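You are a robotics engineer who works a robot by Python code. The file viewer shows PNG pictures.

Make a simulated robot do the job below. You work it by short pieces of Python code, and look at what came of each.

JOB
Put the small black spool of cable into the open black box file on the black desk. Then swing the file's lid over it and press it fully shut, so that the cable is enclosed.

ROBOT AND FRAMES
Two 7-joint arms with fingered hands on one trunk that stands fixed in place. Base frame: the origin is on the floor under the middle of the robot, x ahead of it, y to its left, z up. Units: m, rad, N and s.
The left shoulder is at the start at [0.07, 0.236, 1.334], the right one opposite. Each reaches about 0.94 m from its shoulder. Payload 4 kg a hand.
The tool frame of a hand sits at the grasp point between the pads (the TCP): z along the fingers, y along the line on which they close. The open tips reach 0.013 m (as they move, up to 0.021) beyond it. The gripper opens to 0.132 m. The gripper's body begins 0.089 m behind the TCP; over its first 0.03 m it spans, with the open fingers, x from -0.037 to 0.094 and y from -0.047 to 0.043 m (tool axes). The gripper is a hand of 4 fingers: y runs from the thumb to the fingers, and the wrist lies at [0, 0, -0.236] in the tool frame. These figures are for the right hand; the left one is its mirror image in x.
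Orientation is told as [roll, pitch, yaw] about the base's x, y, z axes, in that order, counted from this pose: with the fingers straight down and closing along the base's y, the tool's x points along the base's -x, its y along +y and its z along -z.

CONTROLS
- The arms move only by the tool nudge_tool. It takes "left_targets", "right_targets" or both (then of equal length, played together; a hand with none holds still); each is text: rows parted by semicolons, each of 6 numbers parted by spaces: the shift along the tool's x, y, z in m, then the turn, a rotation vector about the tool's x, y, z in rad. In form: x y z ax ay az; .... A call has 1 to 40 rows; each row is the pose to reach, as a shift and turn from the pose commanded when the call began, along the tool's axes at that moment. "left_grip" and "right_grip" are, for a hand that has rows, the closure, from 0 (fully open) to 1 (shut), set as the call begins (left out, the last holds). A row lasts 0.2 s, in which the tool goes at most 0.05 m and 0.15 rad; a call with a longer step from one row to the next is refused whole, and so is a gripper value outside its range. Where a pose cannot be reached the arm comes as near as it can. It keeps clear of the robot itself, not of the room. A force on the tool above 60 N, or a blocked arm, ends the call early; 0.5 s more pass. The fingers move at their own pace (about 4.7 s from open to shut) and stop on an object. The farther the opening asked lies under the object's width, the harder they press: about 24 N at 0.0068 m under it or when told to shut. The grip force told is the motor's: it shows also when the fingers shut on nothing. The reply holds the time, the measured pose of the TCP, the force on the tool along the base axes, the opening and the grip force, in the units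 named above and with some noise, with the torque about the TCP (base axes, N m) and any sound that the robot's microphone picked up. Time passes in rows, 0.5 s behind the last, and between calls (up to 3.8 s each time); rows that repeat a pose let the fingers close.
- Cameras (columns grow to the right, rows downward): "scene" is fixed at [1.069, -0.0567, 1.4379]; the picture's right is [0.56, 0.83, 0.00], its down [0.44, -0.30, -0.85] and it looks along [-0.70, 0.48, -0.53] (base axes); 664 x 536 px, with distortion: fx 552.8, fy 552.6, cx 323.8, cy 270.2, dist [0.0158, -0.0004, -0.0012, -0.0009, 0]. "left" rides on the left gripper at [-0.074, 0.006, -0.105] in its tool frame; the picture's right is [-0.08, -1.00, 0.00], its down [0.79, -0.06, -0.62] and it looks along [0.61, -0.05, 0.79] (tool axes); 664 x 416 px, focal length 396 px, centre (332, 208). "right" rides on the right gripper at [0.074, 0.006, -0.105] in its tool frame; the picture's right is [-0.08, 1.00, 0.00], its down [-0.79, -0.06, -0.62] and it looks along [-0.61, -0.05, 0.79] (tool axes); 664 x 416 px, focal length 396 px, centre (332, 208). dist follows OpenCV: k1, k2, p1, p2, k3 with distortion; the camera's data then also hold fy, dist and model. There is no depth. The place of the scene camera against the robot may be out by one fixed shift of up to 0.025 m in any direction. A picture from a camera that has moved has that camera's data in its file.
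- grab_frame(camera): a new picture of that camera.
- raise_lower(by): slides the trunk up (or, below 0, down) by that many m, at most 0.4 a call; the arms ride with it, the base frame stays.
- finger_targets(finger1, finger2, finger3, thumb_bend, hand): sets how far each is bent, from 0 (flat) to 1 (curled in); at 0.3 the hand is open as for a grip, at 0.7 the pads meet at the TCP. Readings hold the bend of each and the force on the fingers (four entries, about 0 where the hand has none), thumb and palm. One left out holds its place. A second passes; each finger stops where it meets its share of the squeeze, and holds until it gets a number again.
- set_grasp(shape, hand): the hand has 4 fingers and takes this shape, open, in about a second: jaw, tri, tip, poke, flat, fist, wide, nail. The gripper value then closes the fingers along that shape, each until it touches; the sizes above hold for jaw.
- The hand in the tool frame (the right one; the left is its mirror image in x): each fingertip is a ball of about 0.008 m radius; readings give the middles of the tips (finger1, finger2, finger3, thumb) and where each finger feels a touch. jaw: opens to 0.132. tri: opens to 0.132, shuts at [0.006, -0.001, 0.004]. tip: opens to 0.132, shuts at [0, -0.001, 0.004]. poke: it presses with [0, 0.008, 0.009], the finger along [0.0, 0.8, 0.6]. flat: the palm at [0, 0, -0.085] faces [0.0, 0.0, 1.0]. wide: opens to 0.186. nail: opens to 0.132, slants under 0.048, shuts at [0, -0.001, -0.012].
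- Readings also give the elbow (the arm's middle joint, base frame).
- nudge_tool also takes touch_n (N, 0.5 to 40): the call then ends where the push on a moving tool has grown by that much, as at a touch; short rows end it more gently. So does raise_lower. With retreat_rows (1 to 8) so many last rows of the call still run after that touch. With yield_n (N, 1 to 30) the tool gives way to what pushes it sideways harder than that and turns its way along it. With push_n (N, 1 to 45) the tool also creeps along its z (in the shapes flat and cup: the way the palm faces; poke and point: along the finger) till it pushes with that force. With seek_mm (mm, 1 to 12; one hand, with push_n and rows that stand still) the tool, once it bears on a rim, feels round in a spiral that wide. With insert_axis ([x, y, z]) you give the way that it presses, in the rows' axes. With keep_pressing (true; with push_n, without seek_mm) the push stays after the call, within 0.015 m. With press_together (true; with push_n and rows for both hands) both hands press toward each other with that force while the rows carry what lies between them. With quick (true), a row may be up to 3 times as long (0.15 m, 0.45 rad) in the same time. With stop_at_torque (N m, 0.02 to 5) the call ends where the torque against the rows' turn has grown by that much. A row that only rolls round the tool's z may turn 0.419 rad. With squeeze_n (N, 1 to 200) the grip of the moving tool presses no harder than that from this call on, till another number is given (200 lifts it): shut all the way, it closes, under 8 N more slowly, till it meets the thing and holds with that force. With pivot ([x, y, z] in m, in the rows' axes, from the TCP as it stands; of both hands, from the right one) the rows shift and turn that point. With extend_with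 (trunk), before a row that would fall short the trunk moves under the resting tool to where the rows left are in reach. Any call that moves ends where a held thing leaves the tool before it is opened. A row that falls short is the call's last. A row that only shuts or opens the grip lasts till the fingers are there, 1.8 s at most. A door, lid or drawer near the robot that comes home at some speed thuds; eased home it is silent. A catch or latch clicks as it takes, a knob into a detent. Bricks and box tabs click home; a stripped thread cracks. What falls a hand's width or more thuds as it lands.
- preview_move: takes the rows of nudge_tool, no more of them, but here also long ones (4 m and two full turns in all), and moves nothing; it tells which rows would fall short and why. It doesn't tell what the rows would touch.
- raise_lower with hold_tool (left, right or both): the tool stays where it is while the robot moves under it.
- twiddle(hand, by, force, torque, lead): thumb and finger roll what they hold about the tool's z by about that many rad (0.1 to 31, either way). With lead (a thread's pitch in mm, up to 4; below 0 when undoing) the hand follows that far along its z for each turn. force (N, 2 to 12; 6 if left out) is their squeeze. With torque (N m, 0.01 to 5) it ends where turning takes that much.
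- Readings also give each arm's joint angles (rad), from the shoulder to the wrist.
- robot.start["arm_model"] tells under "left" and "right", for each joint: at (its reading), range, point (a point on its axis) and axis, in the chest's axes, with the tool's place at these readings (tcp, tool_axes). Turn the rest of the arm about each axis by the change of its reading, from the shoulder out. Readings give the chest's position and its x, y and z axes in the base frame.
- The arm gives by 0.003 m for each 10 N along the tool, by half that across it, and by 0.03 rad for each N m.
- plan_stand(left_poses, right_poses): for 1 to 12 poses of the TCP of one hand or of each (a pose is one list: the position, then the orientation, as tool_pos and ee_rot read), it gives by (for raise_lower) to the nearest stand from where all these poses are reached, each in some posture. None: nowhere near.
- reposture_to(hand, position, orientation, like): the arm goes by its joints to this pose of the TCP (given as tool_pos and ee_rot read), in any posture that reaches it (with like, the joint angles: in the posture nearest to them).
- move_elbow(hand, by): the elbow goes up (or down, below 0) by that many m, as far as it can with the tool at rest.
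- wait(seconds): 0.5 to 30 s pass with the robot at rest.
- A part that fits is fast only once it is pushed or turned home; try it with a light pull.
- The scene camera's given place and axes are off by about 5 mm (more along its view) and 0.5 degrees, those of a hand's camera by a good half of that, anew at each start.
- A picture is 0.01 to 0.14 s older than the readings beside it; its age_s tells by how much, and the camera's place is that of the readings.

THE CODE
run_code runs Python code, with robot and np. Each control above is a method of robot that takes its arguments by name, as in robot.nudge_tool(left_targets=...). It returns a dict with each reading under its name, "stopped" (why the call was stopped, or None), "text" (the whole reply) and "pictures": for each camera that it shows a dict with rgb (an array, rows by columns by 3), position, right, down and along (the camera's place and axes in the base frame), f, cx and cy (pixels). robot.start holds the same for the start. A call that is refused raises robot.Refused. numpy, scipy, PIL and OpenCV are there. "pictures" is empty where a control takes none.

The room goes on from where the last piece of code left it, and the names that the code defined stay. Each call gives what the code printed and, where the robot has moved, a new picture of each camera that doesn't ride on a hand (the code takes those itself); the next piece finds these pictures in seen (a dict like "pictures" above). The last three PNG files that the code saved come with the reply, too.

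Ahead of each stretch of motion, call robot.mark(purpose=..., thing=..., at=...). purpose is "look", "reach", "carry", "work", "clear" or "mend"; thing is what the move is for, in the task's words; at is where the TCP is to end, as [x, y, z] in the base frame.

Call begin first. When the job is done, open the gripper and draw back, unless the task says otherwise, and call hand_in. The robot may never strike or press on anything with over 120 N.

Request:
begin()

```text
The code runs in /workdir/runs/start0.
time: 0.0
left_tool_pos: [0.3531, 0.5294, 1.2072]
left_ee_rot: [0.0, 0.003, 0.0]
left_force: [-0.2, 0.4, 0.2]
left_torque: [0.0, 0.01, -0.04]
left_grip_width: 0.1319
left_grip_force: 0.2
left_shape: jaw
left_bend: [0.3, 0.3, 0.3, 0.3]
left_finger forces: [0.0, 0.1, 0.0, 0.0, 0.1, 0.0]
left_fingertips: [[-0.0229, 0.0738, 0.0053], [0.0002, 0.0738, 0.0046], [0.0232, 0.0745, 0.005], [-0.0003, -0.0762, 0.0041]]
left_joint angles: [2.133, -0.084, 1.494, 1.95, 1.461, 0.56, -1.918]
left_elbow: [0.362, 0.2375, 1.522]
right_tool_pos: [0.4841, 0.0407, 1.2328]
right_ee_rot: [0.001, -0.002, 0.0]
right_force: [-0.3, 0.6, 0.5]
right_torque: [0.01, 0.0, -0.02]
right_grip_width: 0.132
right_grip_force: 0.1
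right_shape: jaw
right_bend: [0.3, 0.3, 0.3, 0.3]
right_finger forces: [0.1, 0.1, 0.0, 0.0, 0.0, 0.0]
right_fingertips: [[0.0228, 0.0746, 0.0053], [0.0002, 0.0732, 0.0052], [-0.023, 0.0735, 0.0051], [0.0001, -0.075, 0.0029]]
right_joint angles: [2.213, 0.058, -1.758, 1.524, -1.461, 0.644, 1.44]
right_elbow: [0.351, -0.2238, 1.5368]
trunk travel left (down, up): [-0.813, 0.127]
chest position: [0.0048, -0.0, 1.333]
chest axes: [[1.0, 0.0004, -0.0034], [-0.0004, 1.0, -0.0013], [0.0034, 0.0013, 1.0]]
at 0 s; pictures: scene
```

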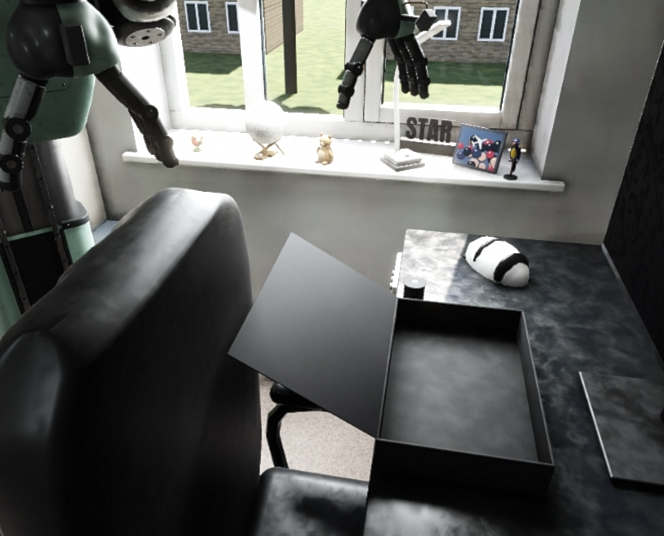

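```python
from PIL import Image
import cv2, json
print(robot.start.keys())
print({k:v for k,v in robot.start['pictures']['scene'].items() if k!='rgb'})
print(robot.start['arm_model'])
P={}
for c in ['scene','left','right']:
    r=robot.grab_frame(camera=c)
    p=r['pictures'][c]; P[c]=p
    print(c,{k:v for k,v in p.items() if k!='rgb'})
    im=Image.fromarray(p['rgb'])
    im.resize((im.width*2,im.height*2),Image.LANCZOS).save(f'{c}0.png')
```

```text
dict_keys(['stopped', 'text', 'time', 'left_tool_pos', 'left_ee_rot', 'left_force', 'left_torque', 'left_grip_width', 'left_grip_force', 'left_shape', 'left_bend', 'left_finger forces', 'left_fingertips', 'left_joint angles', 'left_elbow', 'right_tool_pos', 'right_ee_rot', 'right_force', 'right_torque', 'right_grip_width', 'right_grip_force', 'right_shape', 'right_bend', 'right_finger forces', 'right_fingertips', 'right_joint angles', 'right_elbow', 'trunk travel left (down, up)', 'chest position', 'chest axes', 'pictures', 'arm_model'])
{'position': array([ 1.069 , -0.0567,  1.4379]), 'right': array([0.56  , 0.8285, 0.    ]), 'down': array([ 0.4366, -0.2951, -0.8499]), 'along': array([-0.7042,  0.4759, -0.5269]), 'f': 552.8, 'cx': 323.8, 'cy': 270.2, 'fy': 552.6, 'dist': array([ 0.0158, -0.0004, -0.0012, -0.0009,  0.    ]), 'model': 'radial', 'age_s': 0.026}
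{'left': {'at': [2.13227, -0.08447, 1.4933, 1.94936, 1.46049, 0.5606, -1.91864], 'range': [[-1.15192, 2.96706], [-0.40143, 2.56563], [-2.56563, 2.56563], [0.03491, 2.51327], [-1.46608, 1.46608], [-2.00713, 2.00713], [-3.00197, 3.00197]], 'point': [[0.0654, 0.1605, 0.0007], [0.0654, 0.2337, 0.0008], [0.1531, 0.2249, 0.0564], [0.3587, 0.2353, 0.1896], [0.3041, 0.5118, 0.1803], [0.3437, 0.5261, 0.1141], [0.3441, 0.5262, 0.0591]], 'axis': [[0.0, -1.0, -0.0013], [-0.5354, -0.0011, 0.8446], [-0.8416, 0.0851, -0.5334], [-0.5393, -0.0783, 0.8385], [-0.7929, -0.2881, -0.5369], [-0.3412, 0.94, -0.0005], [-0.006, -0.0017, 1.0]], 'slides': [False, False, False, False, False, False, False], 'tcp': [0.3451, 0.5265, -0.1222], 'tool_axes': [[-1.0, -0.0004, -0.006], [-0.0004, 1.0, 0.0017], [0.006, 0.0017, -1.0]]}, 'right': {'at': [2.21308, 0.05829, -1.75807, 1.5235, -1.46067, 0.64438, 1.44007], 'range': [[-1.15192, 2.96706], [-0.40143, 2.56563], [-2.56563, 2.56563], [0.03491, 2.51327], [-1.46608, 1.46608], [-2.00713, 2.00713], [-3.00197, 3.00197]], 'point': [[0.0654, -0.1641, 0.0003], [0.0654, -0.2373, 0.0002], [0.1485, -0.2435, 0.0628], [0.3473, -0.227, 0.2053], [0.4268, 0.0434, 0.2007], [0.4739, 0.0374, 0.1382], [0.4743, 0.0375, 0.0832]], 'axis': [[0.0, -1.0, -0.0013], [0.6018, 0.0011, -0.7986], [0.7973, -0.0591, 0.6007], [-0.5826, 0.1849, 0.7914], [0.7889, -0.1054, 0.6054], [0.1301, 0.9915, 0.0031], [0.0062, 0.0023, -1.0]], 'slides': [False, False, False, False, False, False, False], 'tcp': [0.4754, 0.0379, -0.0982], 'tool_axes': [[-1.0, -0.0002, -0.0062], [-0.0002, 1.0, 0.0023], [0.0062, 0.0023, -1.0]]}}
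scene {'position': array([ 1.069 , -0.0567,  1.4379]), 'right': array([0.56  , 0.8285, 0.    ]), 'down': array([ 0.4366, -0.2951, -0.8499]), 'along': array([-0.7042,  0.4759, -0.5269]), 'f': 552.8, 'cx': 323.8, 'cy': 270.2, 'fy': 552.6, 'dist': array([ 0.0158, -0.0004, -0.0012, -0.0009,  0.    ]), 'model': 'radial', 'age_s': 0.026}
left {'position': array([0.4277, 0.5363, 1.3112]), 'right': array([ 0.0775, -0.997 ,  0.0015]), 'down': array([-0.7851, -0.0601,  0.6165]), 'along': array([-0.6146, -0.049 , -0.7873]), 'f': 396.0, 'cx': 332.0, 'cy': 208.0, 'age_s': 0.046}
right {'position': array([0.4096, 0.0473, 1.3377]), 'right': array([7.590e-02, 9.971e-01, 3.000e-04]), 'down': array([ 0.7853, -0.06  ,  0.6162]), 'along': array([ 0.6144, -0.0465, -0.7876]), 'f': 396.0, 'cx': 332.0, 'cy': 208.0, 'age_s': 0.016}
at 0 s; pictures: scene0.png, left0.png, right0.png
```

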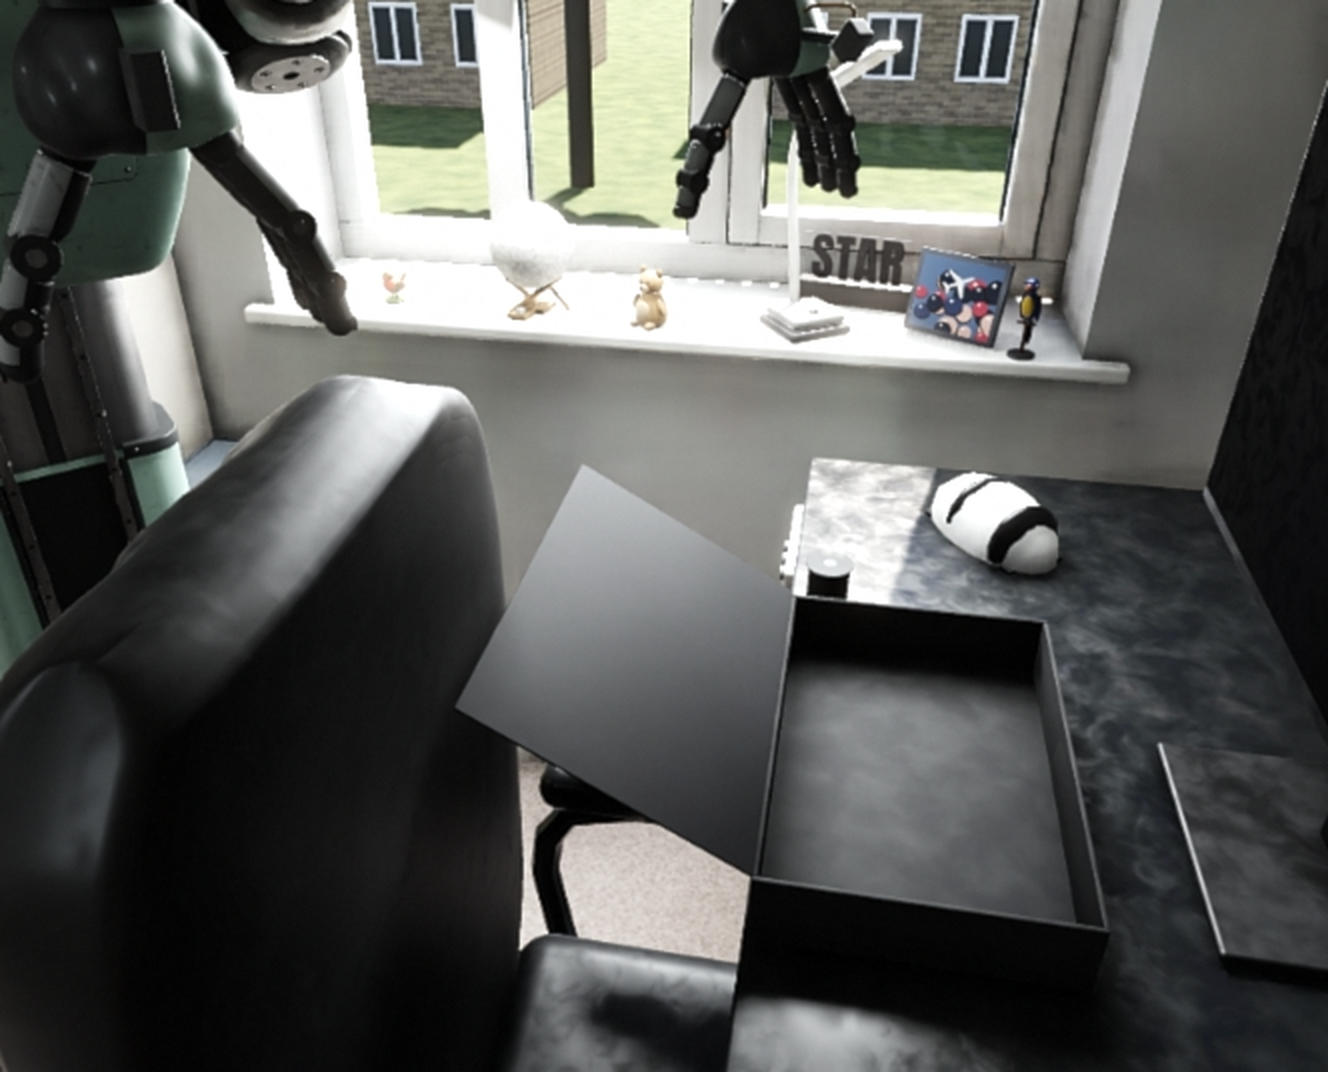

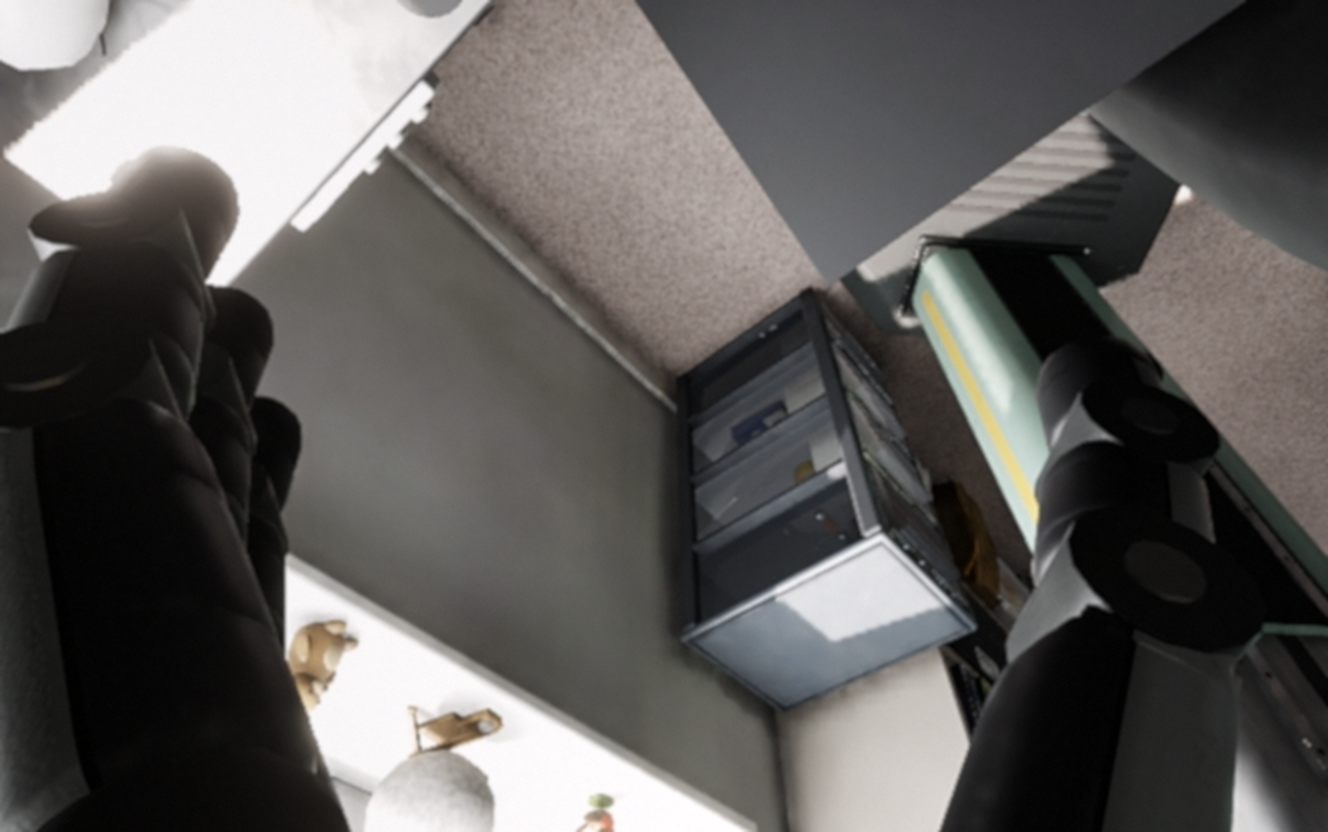

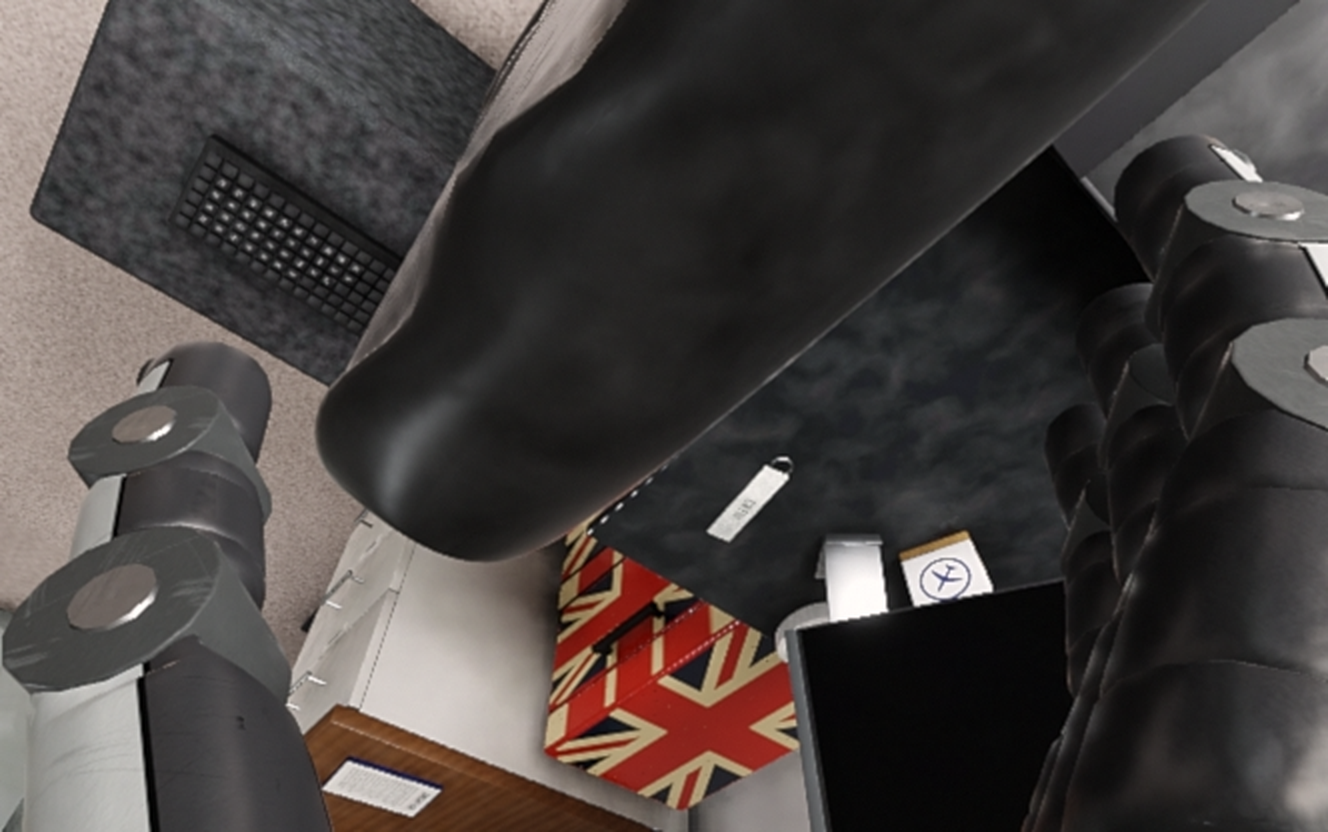

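```python
from scipy.spatial.transform import Rotation as Rot
def crop(p,x0,y0,x1,y1,s,name,gamma=1.0,grid=True,pts=None):
    a=p['rgb'].astype(np.float32)/255
    a=(a**gamma*255).astype(np.uint8)
    c=a[y0:y1,x0:x1]
    c=cv2.resize(c,None,fx=s,fy=s,interpolation=cv2.INTER_CUBIC).copy()
    if grid:
        st=10 if s>=5 else (20 if s>=3 else 50)
        for x in range((x0//st+1)*st,x1,st):
            X=int((x-x0+0.5)*s); cv2.line(c,(X,0),(X,8),(255,255,0),1); cv2.putText(c,str(x),(X-12,20),0,0.38,(255,0,0),1)
        for y in range((y0//st+1)*st,y1,st):
            Y=int((y-y0+0.5)*s); cv2.line(c,(0,Y),(8,Y),(255,255,0),1); cv2.putText(c,str(y),(10,Y+4),0,0.38,(255,0,0),1)
    if pts is not None:
        for q in pts:
            cv2.circle(c,(int(round((q[0]-x0+0.5)*s)),int(round((q[1]-y0+0.5)*s))),3,(0,255,0),1)
    Image.fromarray(c).save(name)
def ray(p,u,v):
    if 'dist' in p:
        K=np.array([[p['f'],0,p['cx']],[0,p.get('fy',p['f']),p['cy']],[0,0,1]])
        x,y=cv2.undistortPoints(np.array([[[u,v]]],float),K,np.array(p['dist']))[0,0]
    else:
        x=(u-p['cx'])/p['f']; y=(v-p['cy'])/p['f']
    d=p['along']+x*p['right']+y*p['down']
    return np.array(p['position'],float),d/np.linalg.norm(d)
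def proj(p,X):
    d=np.array(X,float)-p['position']
    c=np.array([d@p['right'],d@p['down'],d@p['along']])
    if 'dist' in p:
        K=np.array([[p['f'],0,p['cx']],[0,p.get('fy',p['f']),p['cy']],[0,0,1]])
        return cv2.projectPoints(c.reshape(1,3),np.zeros(3),np.zeros(3),K,np.array(p['dist']))[0][0,0]
    return np.array([p['cx']+p['f']*c[0]/c[2],p['cy']+p['f']*c[1]/c[2]])
def onz(p,u,v,z):
    o,d=ray(p,u,v); return o+d*(z-o[2])/d[2]
def tri(obs):
    A=np.zeros((3,3));b=np.zeros(3)
    rs=[ray(*o) for o in obs]
    for o,d in rs:
        M=np.eye(3)-np.outer(d,d);A+=M;b+=M@o
    X=np.linalg.solve(A,b)
    return X,[float(np.linalg.norm(np.cross(X-o,d))) for o,d in rs]
np.set_printoptions(precision=4,suppress=True)
def avg(cam,n=6):
    ps=[robot.grab_frame(camera=cam)['pictures'][cam] for i in range(n)]
    p=dict(ps[-1]); p['rgb']=np.mean([q['rgb'].astype(float) for q in ps],axis=0).round().astype(np.uint8)
    for k in ['position','right','down','along']: p[k]=np.mean([q[k] for q in ps],axis=0)
    return p
S0=avg('scene');L0=avg('left');R0=avg('right')
crop(S0,370,240,460,330,10,'a.png',0.6)
crop(S0,210,210,580,520,3,'b.png',0.55)
def tool2base(pos,rpy):
    return Rot.from_euler('xyz',rpy).as_matrix()@np.diag([-1,1,-1.])
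st=robot.start
pts=[]
for h in ['left','right']:
    Rm=tool2base(None,st[h+'_ee_rot'])
    for t in st[h+'_fingertips']:
        X=np.array(st[h+'_tool_pos'])+Rm@np.array(t); pts.append(proj(S0,X)); print(h,X,pts[-1])
crop(S0,0,0,460,220,3,'c.png',0.6,pts=pts)
```

```text
left [0.376  0.6032 1.2018] [418.6315  92.7078]
left [0.3529 0.6032 1.2026] [409.4294  89.3779]
left [0.3299 0.6039 1.2023] [400.8302  86.7659]
left [0.3534 0.4532 1.2031] [337.5727 102.569 ]
right [0.4613 0.1153 1.2275] [146.9333 147.4433]
right [0.4839 0.1139 1.2277] [152.6585 153.4194]
right [0.5071 0.1142 1.2278] [160.4645 159.5792]
right [ 0.484  -0.0343  1.2298] [  0.3701 180.8977]
at 0 s; pictures: a.png, b.png, c.png
```

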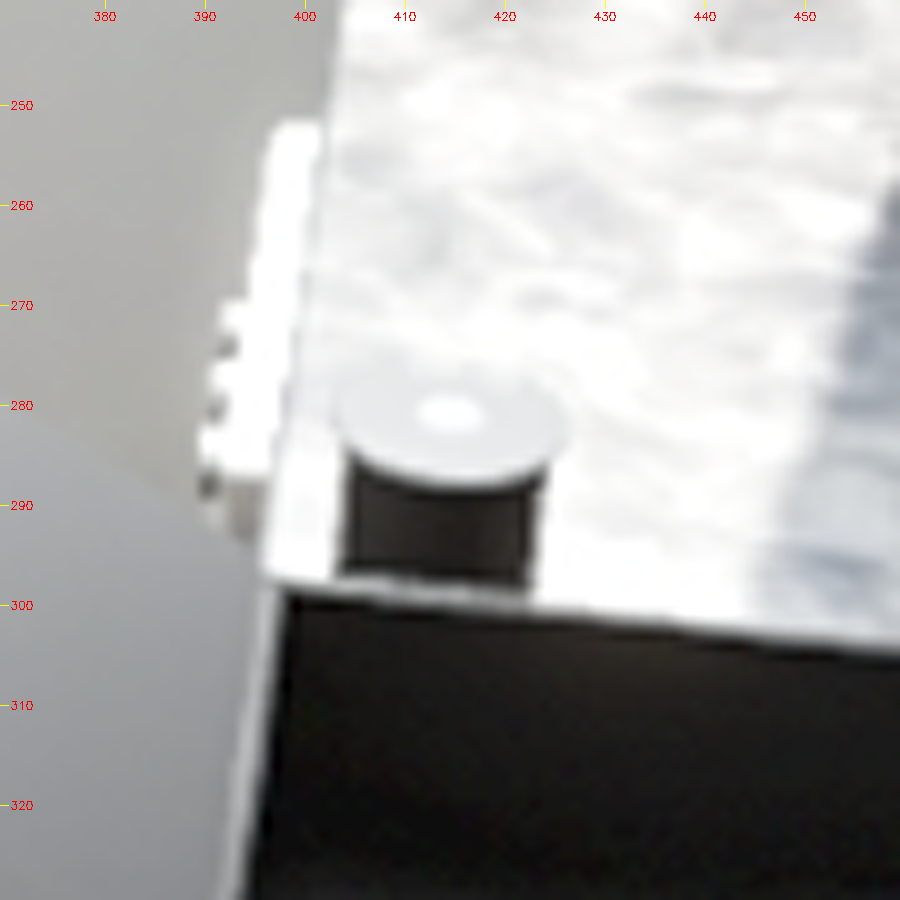

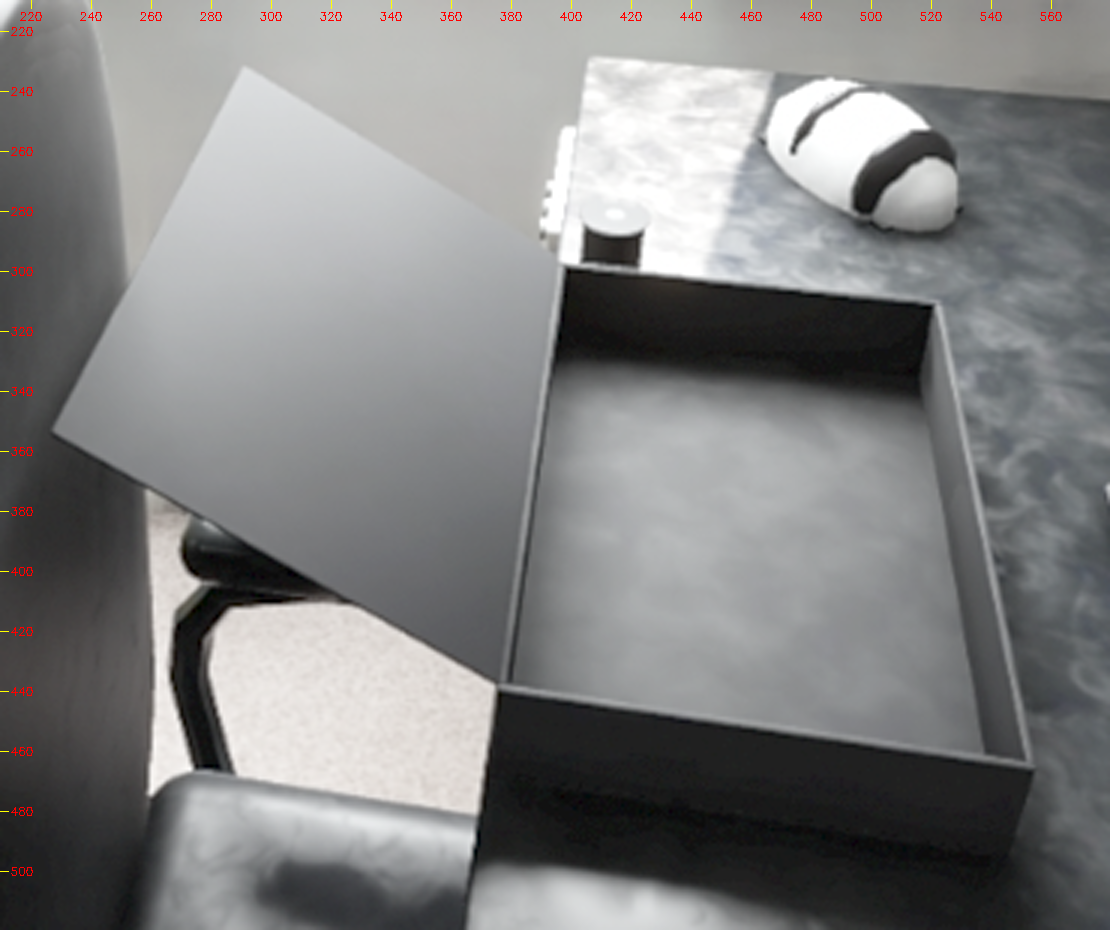

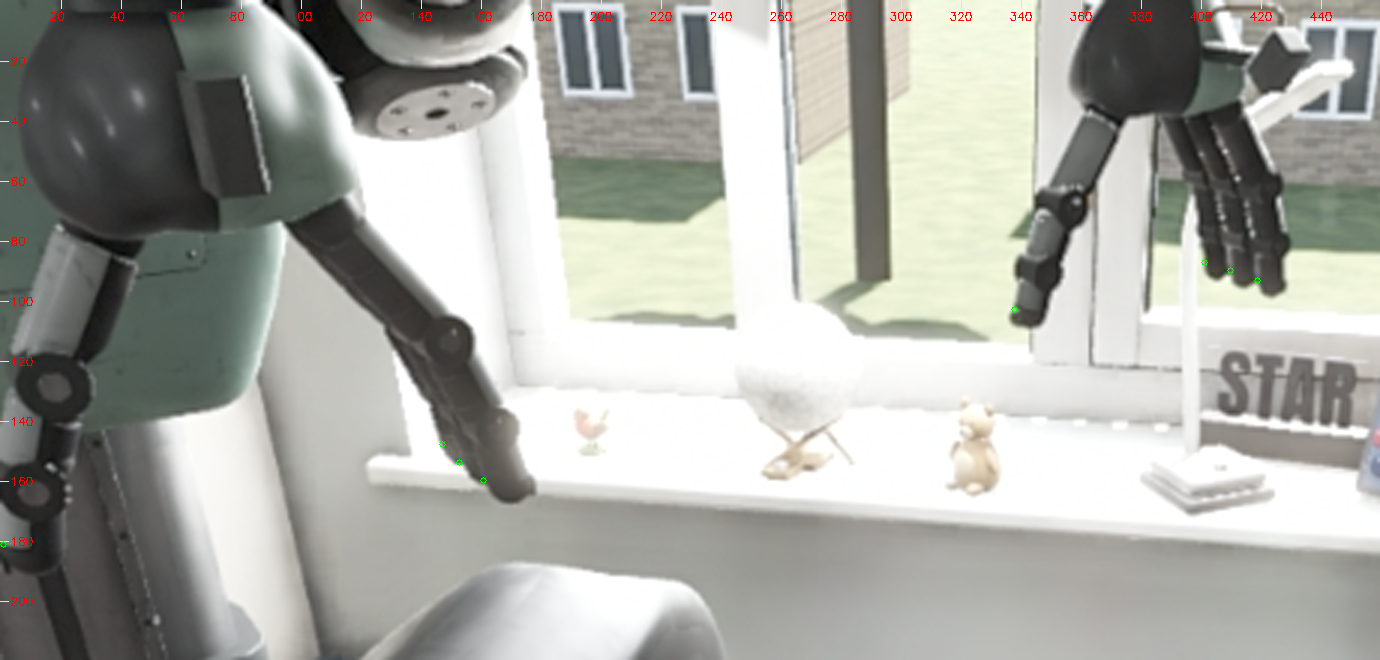

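```python
crop(S0,325,60,445,120,10,'a.png',0.6,pts=pts)
crop(S0,120,110,200,180,10,'b.png',0.5,pts=pts)
crop(S0,0,130,70,200,10,'c.png',0.5,pts=pts)
```

```text
at 0 s; pictures: a.png, b.png, c.png
```

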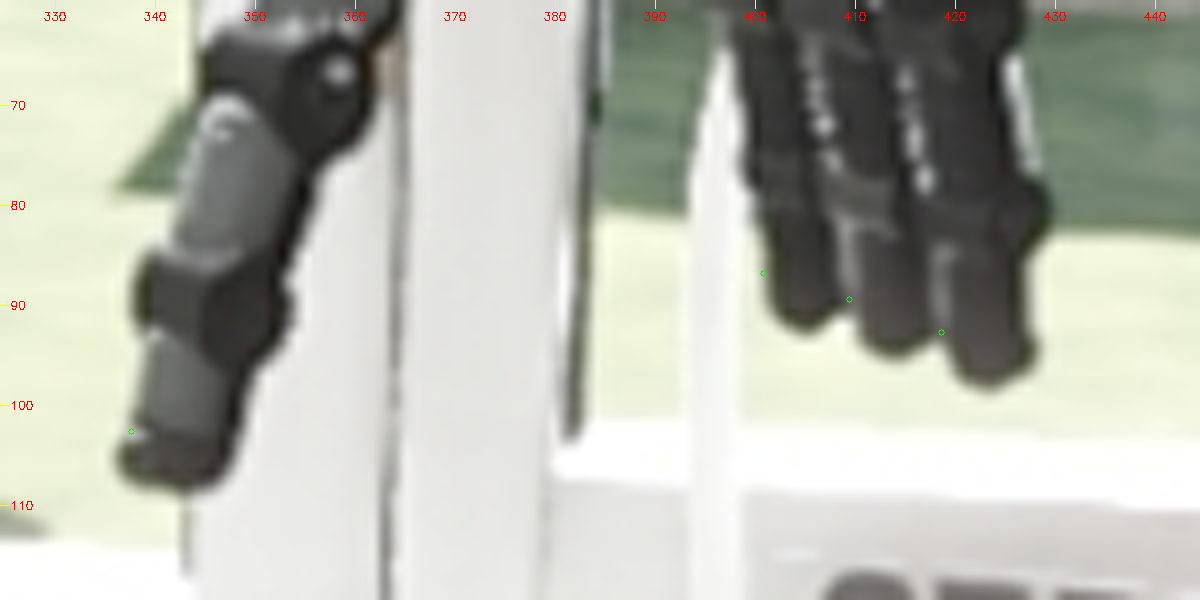

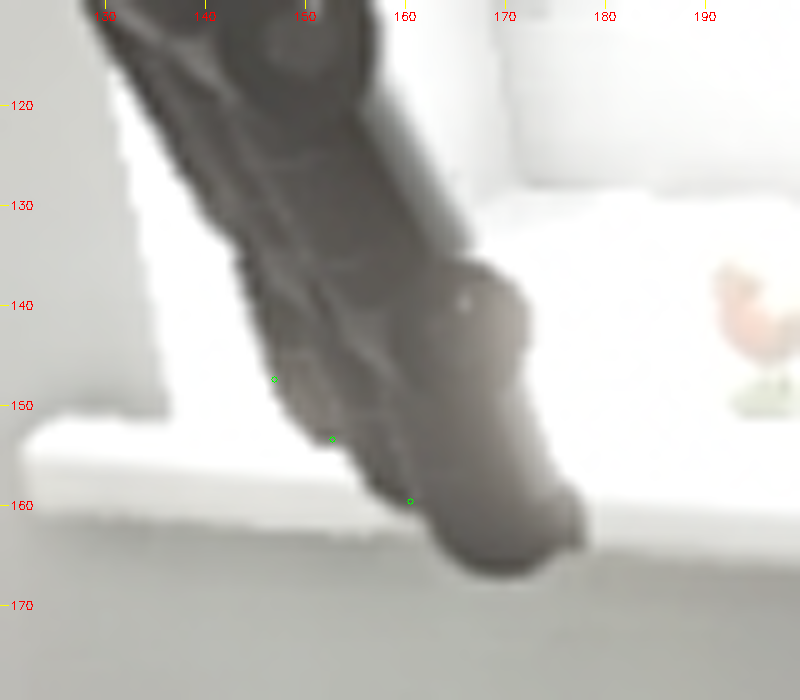

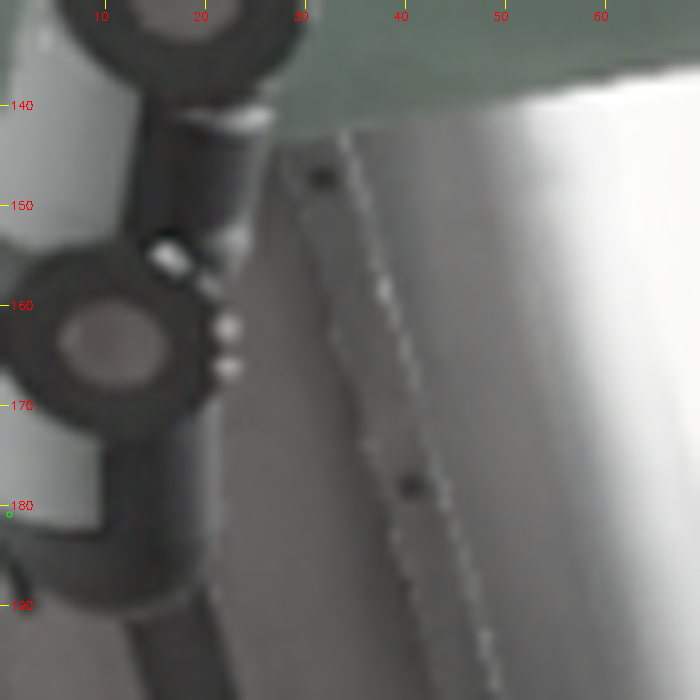

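```python
crop(L0,0,0,330,200,4,'d.png',1.0)
crop(L0,330,0,664,200,4,'e.png',0.7)
crop(R0,460,0,664,160,6,'f.png',0.5)
```

```text
at 0 s; pictures: d.png, e.png, f.png
```

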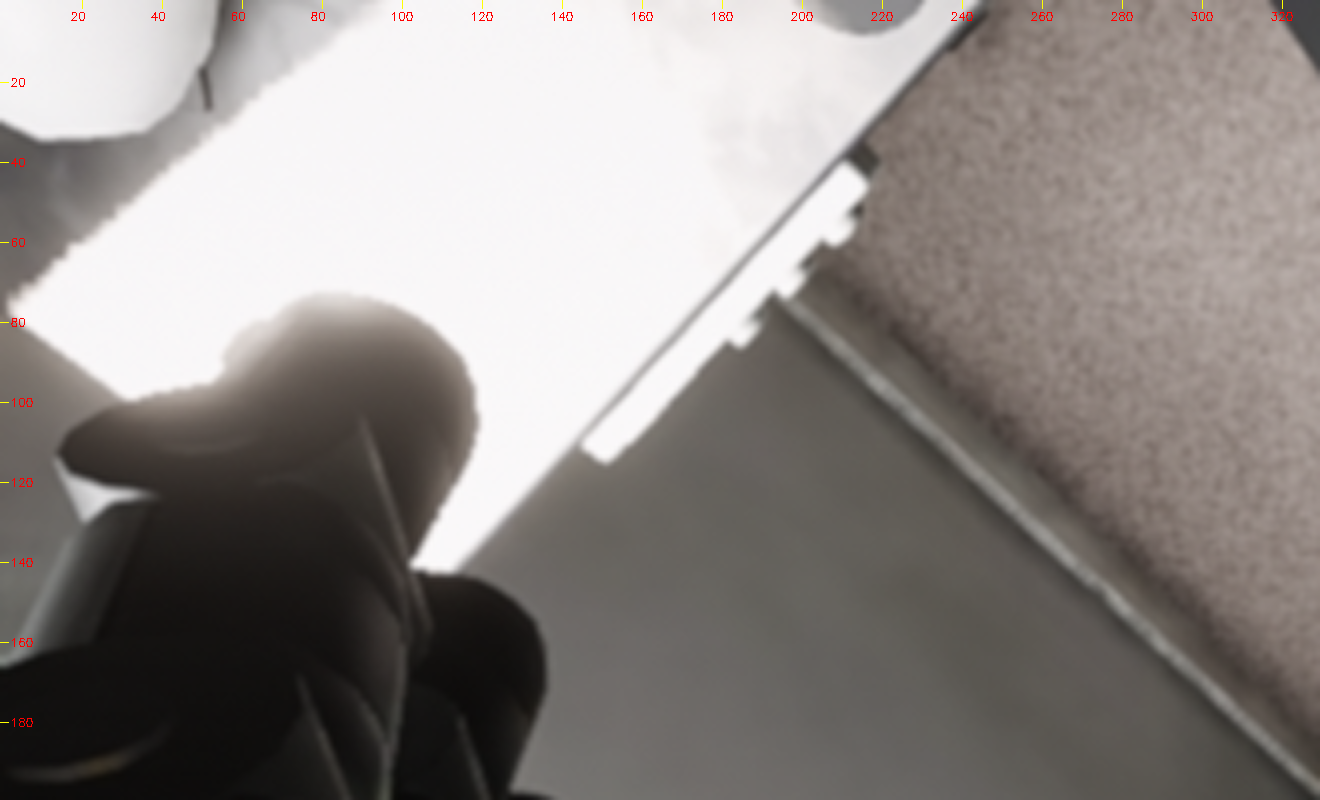

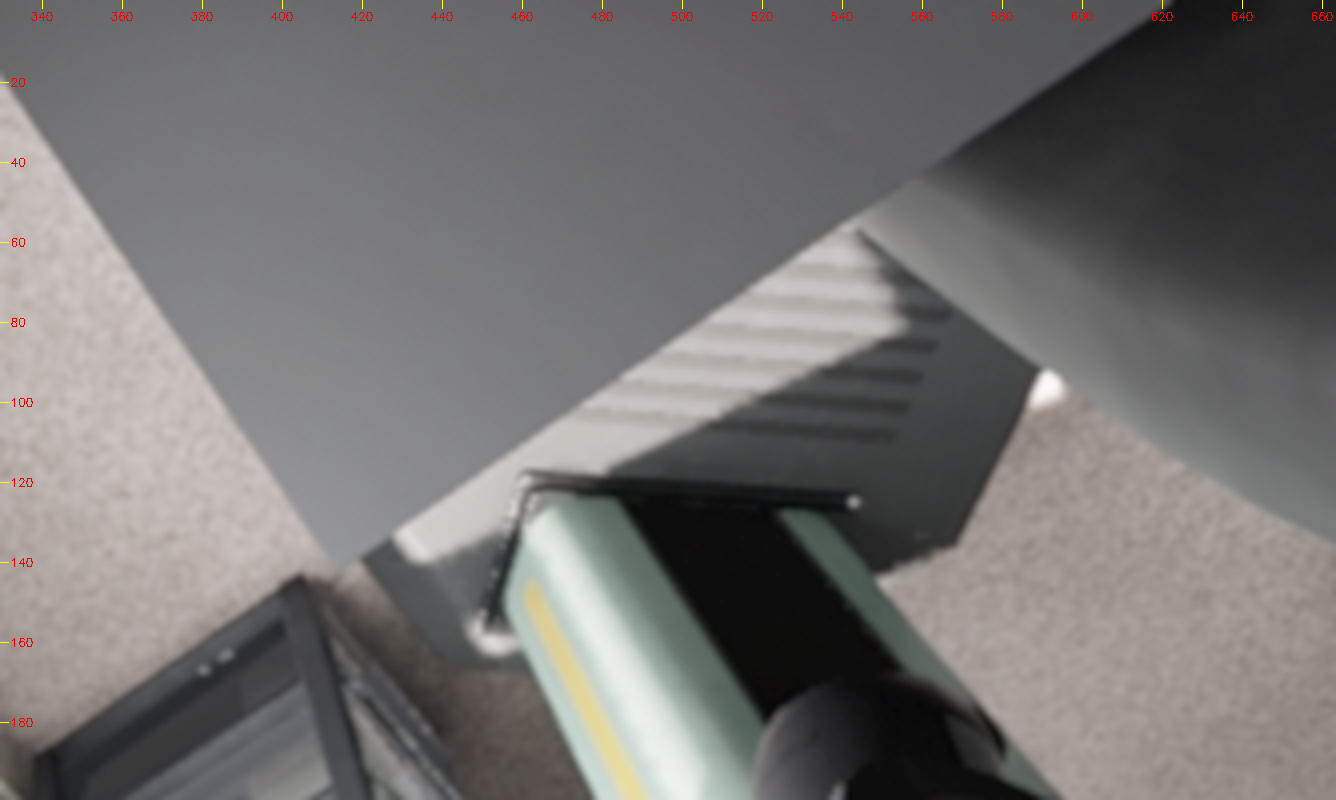

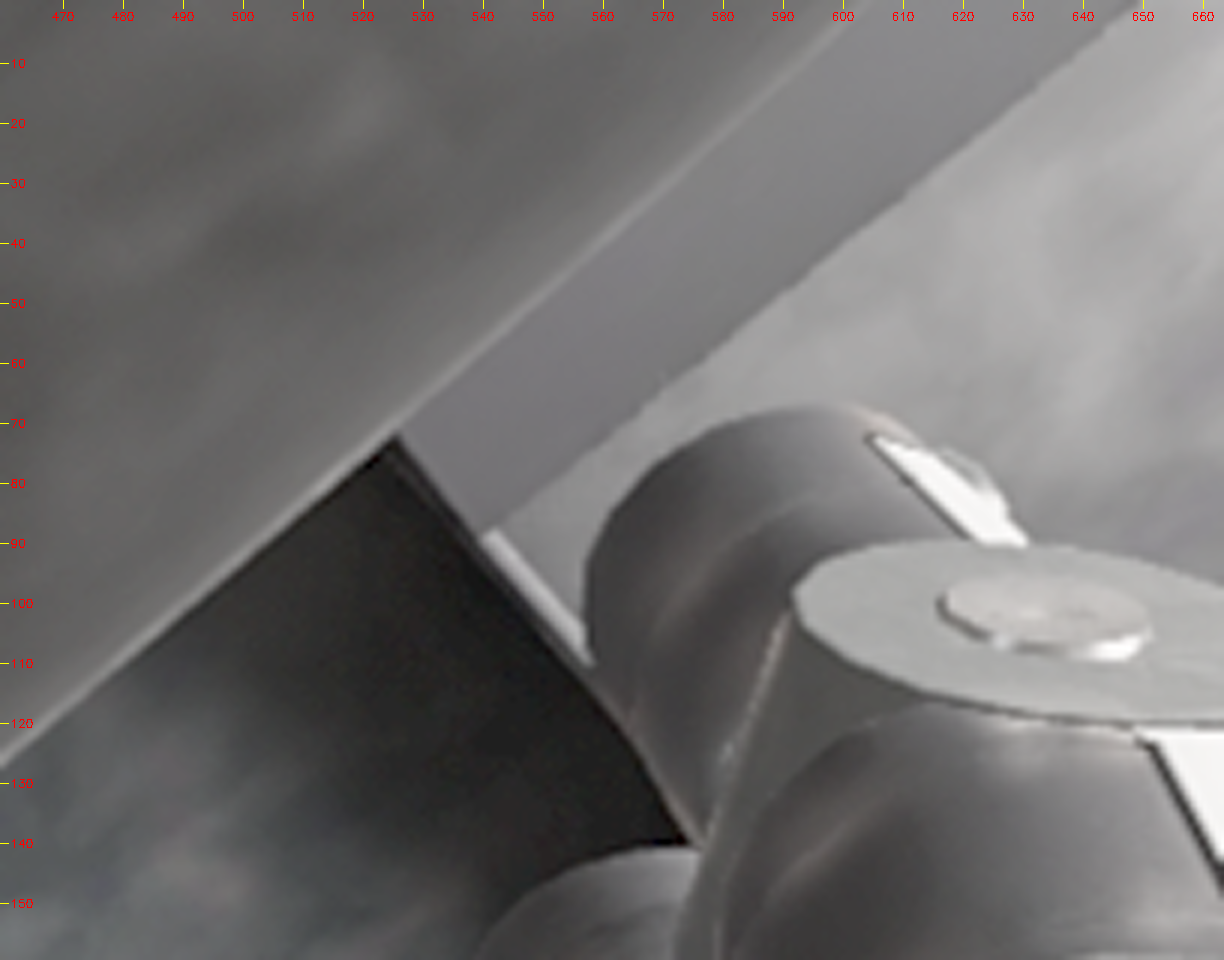

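```python
from scipy.optimize import least_squares
tipsX=[]
for h in ['left','right']:
    Rm=tool2base(None,st[h+'_ee_rot'])
    for t in st[h+'_fingertips']: tipsX.append(np.array(st[h+'_tool_pos'])+Rm@np.array(t))
tipsU=[(423.3,93.8),(414,91),(405.2,88.6),(342.8,103.8),(154,147.5),(161.5,154),(169.5,160),(11.5,182)]
def adj(p,d):
    q=dict(p); Rm=Rot.from_rotvec(d[3:]).as_matrix()
    q['position']=p['position']+d[:3]
    for k in ['right','down','along']: q[k]=Rm@p[k]
    return q
def boxpts(b):
    x,y,z,yaw,L,W,ang,LW=b
    A=np.array([x,y,z]); u=np.array([np.cos(yaw),np.sin(yaw),0]); w=np.array([-u[1],u[0],0])
    l=w*np.cos(ang)+np.array([0,0,1])*np.sin(ang)
    return dict(A=A,B=A+u*L,C=A+u*L+w*W,D=A+w*W,E=A+l*LW,F=A+u*L+l*LW,u=u,w=w)
def lined(p,X,Y,q):
    o,d=ray(p,*q); n=np.cross(X-o,Y-o); n/=np.linalg.norm(n); return d@n*p['f']
def res(v):
    s=adj(S0,v[:6]); l=adj(L0,v[6:12]); r=adj(R0,v[12:18]); B=boxpts(v[18:26])
    e=[]
    for X,U in zip(tipsX,tipsU): e+=list((proj(s,X)-U)/1.0)
    for k,U in dict(A=(396.5,297.5),B=(375.5,438.5),C=(553.5,465.5),D=(523,310),E=(291,232),F=(227,353.5)).items(): e+=list((proj(s,B[k])-U)/0.7)
    e+=list(proj(l,B['E'])-(414,142))
    e+=[lined(l,B['E'],B['A'],(317.5,0)),lined(l,B['E'],B['F'],(623,0))]
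    e+=list(proj(r,B['B'])-(539.5,89.5)); e+=[lined(r,B['A'],B['B'],(648,0))]
    e+=list(v[:3]/0.015)+list(v[3:6]/0.008)+list(v[6:9]/0.003)+list(v[9:12]/0.005)+list(v[12:15]/0.003)+list(v[15:18]/0.005)
    return np.array(e)
v0=np.r_[np.zeros(18),0.4,0.58,0.83,-0.9,0.35,0.25,2.5,0.25]
f=least_squares(res,v0); v=f.x
print(v[:6],v[6:12],v[12:18],v[18:],np.degrees(v[[21,24]]));print(f.fun.round(1))
print(np.sqrt(np.diag(np.linalg.inv(f.jac.T@f.jac))))
B=boxpts(v[18:]); print(B)
S=adj(S0,v[:6]);La=adj(L0,v[6:12]);Ra=adj(R0,v[12:18]); dS=v[:6].copy()
for z in [0.72,0.74,0.76,0.78,0.8,0.82]:
    print(z,'spool',onz(S,414.4,281,z),np.linalg.norm(onz(S,402.8,280,z)-onz(S,426.3,282,z)),'L',onz(La,215,8,z),'| desk',onz(S,406,229,z),onz(S,365,519,z),onz(La,114,141,z),onz(La,243,0,z), proj(S,[*B['C'][:2],z]))
```

```text
[-0.0015 -0.0087  0.0004  0.0019  0.002   0.0003] [-0.0014 -0.0008  0.001  -0.001   0.0023  0.0006] [ 0.0002 -0.0024 -0.0011 -0.0044  0.0004 -0.0016] [ 0.3753  0.5821  0.7973 -0.7858  0.3773  0.2496  2.6124  0.2529] [-45.0209 149.6798]
[-0.2  0.3 -0.1 -0.2  0.  -0.4 -0.1  0.1  1.2  0.7 -0.4  0.1 -0.4  0.2
 -0.5 -0.7 -0.2 -0.9  0.4  0.  -0.3 -0.1  0.3  0.7 -0.1  0.2  0.2 -0.
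  0.1  0.6 -0.2  0.3 -0.3 -0.  -0.  -0.1 -0.6  0.   0.2  0.2  0.  -0.5
 -0.3  0.3 -0.2  0.5  0.1  0.1 -0.8 -0.4 -0.9  0.1 -0.3]
[0.0037 0.0021 0.0029 0.0022 0.0045 0.0038 0.0025 0.0026 0.0028 0.0044
 0.0044 0.0043 0.0026 0.0025 0.0028 0.0038 0.0043 0.0045 0.003  0.0029
 0.0033 0.0042 0.0022 0.0018 0.0073 0.0019]
{'A': array([0.3753, 0.5821, 0.7973]), 'B': array([0.6421, 0.3151, 0.7973]), 'C': array([0.8187, 0.4916, 0.7973]), 'D': array([0.5519, 0.7585, 0.7973]), 'E': array([0.2209, 0.4278, 0.9249]), 'F': array([0.4877, 0.1609, 0.9249]), 'u': array([ 0.7068, -0.7074,  0.    ]), 'w': array([0.7074, 0.7068, 0.    ])}
0.72 spool [0.2644 0.7399 0.72  ] 0.05587667463938978 L [0.295  0.6835 0.72  ] | desk [0.0479 0.9031 0.72  ] [0.6969 0.2565 0.72  ] [0.0765 0.8734 0.72  ] [0.3078 0.645  0.72  ] [541.9698 500.3878]
0.74 spool [0.2867 0.7175 0.74  ] 0.054320944122952575 L [0.2994 0.6785 0.74  ] | desk [0.0763 0.8761 0.74  ] [0.7073 0.2475 0.74  ] [0.0883 0.862  0.74  ] [0.3118 0.6413 0.74  ] [544.7939 491.6711]
0.76 spool [0.3091 0.6951 0.76  ] 0.052765213606515454 L [0.3038 0.6735 0.76  ] | desk [0.1047 0.8492 0.76  ] [0.7176 0.2386 0.76  ] [0.1001 0.8506 0.76  ] [0.3158 0.6376 0.76  ] [547.6935 482.7284]
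0.78 spool [0.3315 0.6727 0.78  ] 0.05120948309007825 L [0.3083 0.6685 0.78  ] | desk [0.133  0.8222 0.78  ] [0.7279 0.2296 0.78  ] [0.1119 0.8391 0.78  ] [0.3198 0.6339 0.78  ] [550.6715 473.5504]
0.8 spool [0.3538 0.6502 0.8   ] 0.04965375257364113 L [0.3127 0.6635 0.8   ] | desk [0.1614 0.7952 0.8   ] [0.7382 0.2207 0.8   ] [0.1237 0.8277 0.8   ] [0.3238 0.6302 0.8   ] [553.7315 464.1274]
0.82 spool [0.3762 0.6278 0.82  ] 0.048098022057203774 L [0.3172 0.6585 0.82  ] | desk [0.1898 0.7683 0.82  ] [0.7485 0.2117 0.82  ] [0.1356 0.8163 0.82  ] [0.3278 0.6265 0.82  ] [556.8768 454.4492]
at 0 s; pictures: none, as the robot has not moved
```

```python
A0=np.array([B['A'][0],B['A'][1],0]); U=B['u'];W=B['w'];Z=np.array([0,0,1.]); D=np.c_[U,W,Z]
def toD(X): return D.T@(np.array(X)-A0)
def frD(x): return A0+D@np.array(x,float)
for nm,p,uv in [('chair front R',Ra,(400,185)),('chair front R2',Ra,(600,2)),('chair back R',Ra,(215,130)),('chair S topfar',S,(232,198)),('chair S topfar back',S,(165,190)),('chair S side',S,(250,290)),('chair S side2',S,(260,420)),('chair L',La,(545,57)),('chair L2',La,(620,113)),('chair L3',La,(663,135))]:
    print(nm,[toD(onz(p,*uv,z))[:2].round(3).tolist() for z in (0.8,0.9,1.0,1.1,1.15)])
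for nm,a,b in [('bear',(325,152),(160,330)),('globe',(265,122),(215,405)),('bird',(197,143),(299,411)),('strip',(397,252),(151,115.5))]:
    X,e=tri([(S,*a),(La,*b)]); print(nm,toD(X),e)
print('panda',toD(onz(S,497,262,0.77)))
print('shoulder',toD([0.07,0.236,1.334]),'left',toD(st['left_tool_pos']),'right',toD(st['right_tool_pos']),'cam',toD(S['position']))
# finger joints in tool frame
Rr=tool2base(None,st['right_ee_rot']); pr=np.array(st['right_tool_pos'])
for nm,uv,x in [('f PIP',(149.3,114),-0.033),('f DIP',(167,142),-0.032),('f base',(108,73),-0.023),('t PIP',(18,128.5),-0.012),('t DIP',(10.7,163.7),-0.011),('t base',(33,82),0)]:
    o,d=ray(S,*uv); o=Rr.T@(o-pr); d=Rr.T@d; print(nm,o+d*(x-o[0])/d[0])
def rows(p0,R0_,poses):
    out=[]
    for p,Rm in poses:
        out.append(' '.join('%.5f'%x for x in np.r_[R0_.T@(p-p0),Rot.from_matrix(R0_.T@Rm).as_rotvec()]))
    return '; '.join(out)
def ori(h,y):
    h=np.array(h,float);h/=np.linalg.norm(h); y=np.array(y,float); y=y-h*(y@h); y/=np.linalg.norm(y)
    return D@np.c_[np.cross(y,h),y,h]
pc=np.array(st['left_tool_pos']); Rc=tool2base(None,st['left_ee_rot'])
Rg=ori([0,0,-1],[0,1,0])
r=robot.preview_move(left_targets=rows(pc,Rc,[(frD([-0.091,0.033,0.9]),Rg),(frD([-0.091,0.033,0.76]),Rg),(frD([-0.091,0.05,0.87]),Rg),(frD([0.1,0.1,0.87]),Rg),(frD([0.1,0.1,0.763]),Rg)]))
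print(r)
```

```text
chair front R [[0.615, -0.03], [0.576, -0.091], [0.537, -0.152], [0.497, -0.212], [0.478, -0.242]]
chair front R2 [[0.269, -0.044], [0.294, -0.102], [0.319, -0.16], [0.345, -0.218], [0.357, -0.247]]
chair back R [[0.726, -0.312], [0.666, -0.32], [0.606, -0.328], [0.546, -0.336], [0.516, -0.34]]
chair S topfar [[-0.397, -0.489], [-0.187, -0.408], [0.024, -0.326], [0.235, -0.244], [0.34, -0.204]]
chair S topfar back [[-0.413, -0.696], [-0.2, -0.582], [0.013, -0.468], [0.226, -0.354], [0.333, -0.297]]
chair S side [[0.037, -0.301], [0.179, -0.249], [0.322, -0.197], [0.465, -0.144], [0.536, -0.118]]
chair S side2 [[0.377, -0.178], [0.467, -0.145], [0.556, -0.112], [0.645, -0.079], [0.69, -0.063]]
chair L [[0.171, -0.295], [0.151, -0.237], [0.131, -0.178], [0.111, -0.12], [0.101, -0.091]]
chair L2 [[0.22, -0.437], [0.191, -0.351], [0.161, -0.265], [0.132, -0.179], [0.117, -0.136]]
chair L3 [[0.257, -0.513], [0.22, -0.412], [0.184, -0.311], [0.147, -0.211], [0.129, -0.16]]
bear [-0.5479 -0.2553  0.8973] [0.0010366516581666373, 0.0010366516581664885]
globe [-0.6064 -0.4424  0.9495] [0.005802049793042314, 0.00580204979304246]
bird [-0.6017 -0.665   0.8783] [0.0004605133679797484, 0.00046051336797952946]
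strip [-0.3353 -0.0196  0.713 ] [4.781239178211566e-05, 4.7812391782057916e-05]
panda [-0.2315  0.2198  0.77  ]
shoulder [ 0.029  -0.4606  1.334 ] left [ 0.0215 -0.053   1.2072] right [ 0.4598 -0.3057  1.2328] cam [0.9472 0.032  1.4383]
f PIP [-0.033   0.0579 -0.0489]
f DIP [-0.032   0.0714 -0.0178]
f base [-0.023   0.029  -0.0893]
t PIP [-0.012  -0.057  -0.0486]
t DIP [-0.011  -0.0714 -0.0176]
t base [ 0.     -0.0328 -0.0844]
{'stopped': None, 'text': 'every row is in reach\nleft fingertips at the last pose, as now bent (base frame): [[0.586, 0.617, 0.76], [0.57, 0.633, 0.76], [0.553, 0.65, 0.76], [0.463, 0.527, 0.76]]', 'every row is in reach': '', 'left fingertips at the last pose, as now bent (base frame)': [[0.586, 0.617, 0.76], [0.57, 0.633, 0.76], [0.553, 0.65, 0.76], [0.463, 0.527, 0.76]], 'pictures': {}}
at 0 s; pictures: scene
```

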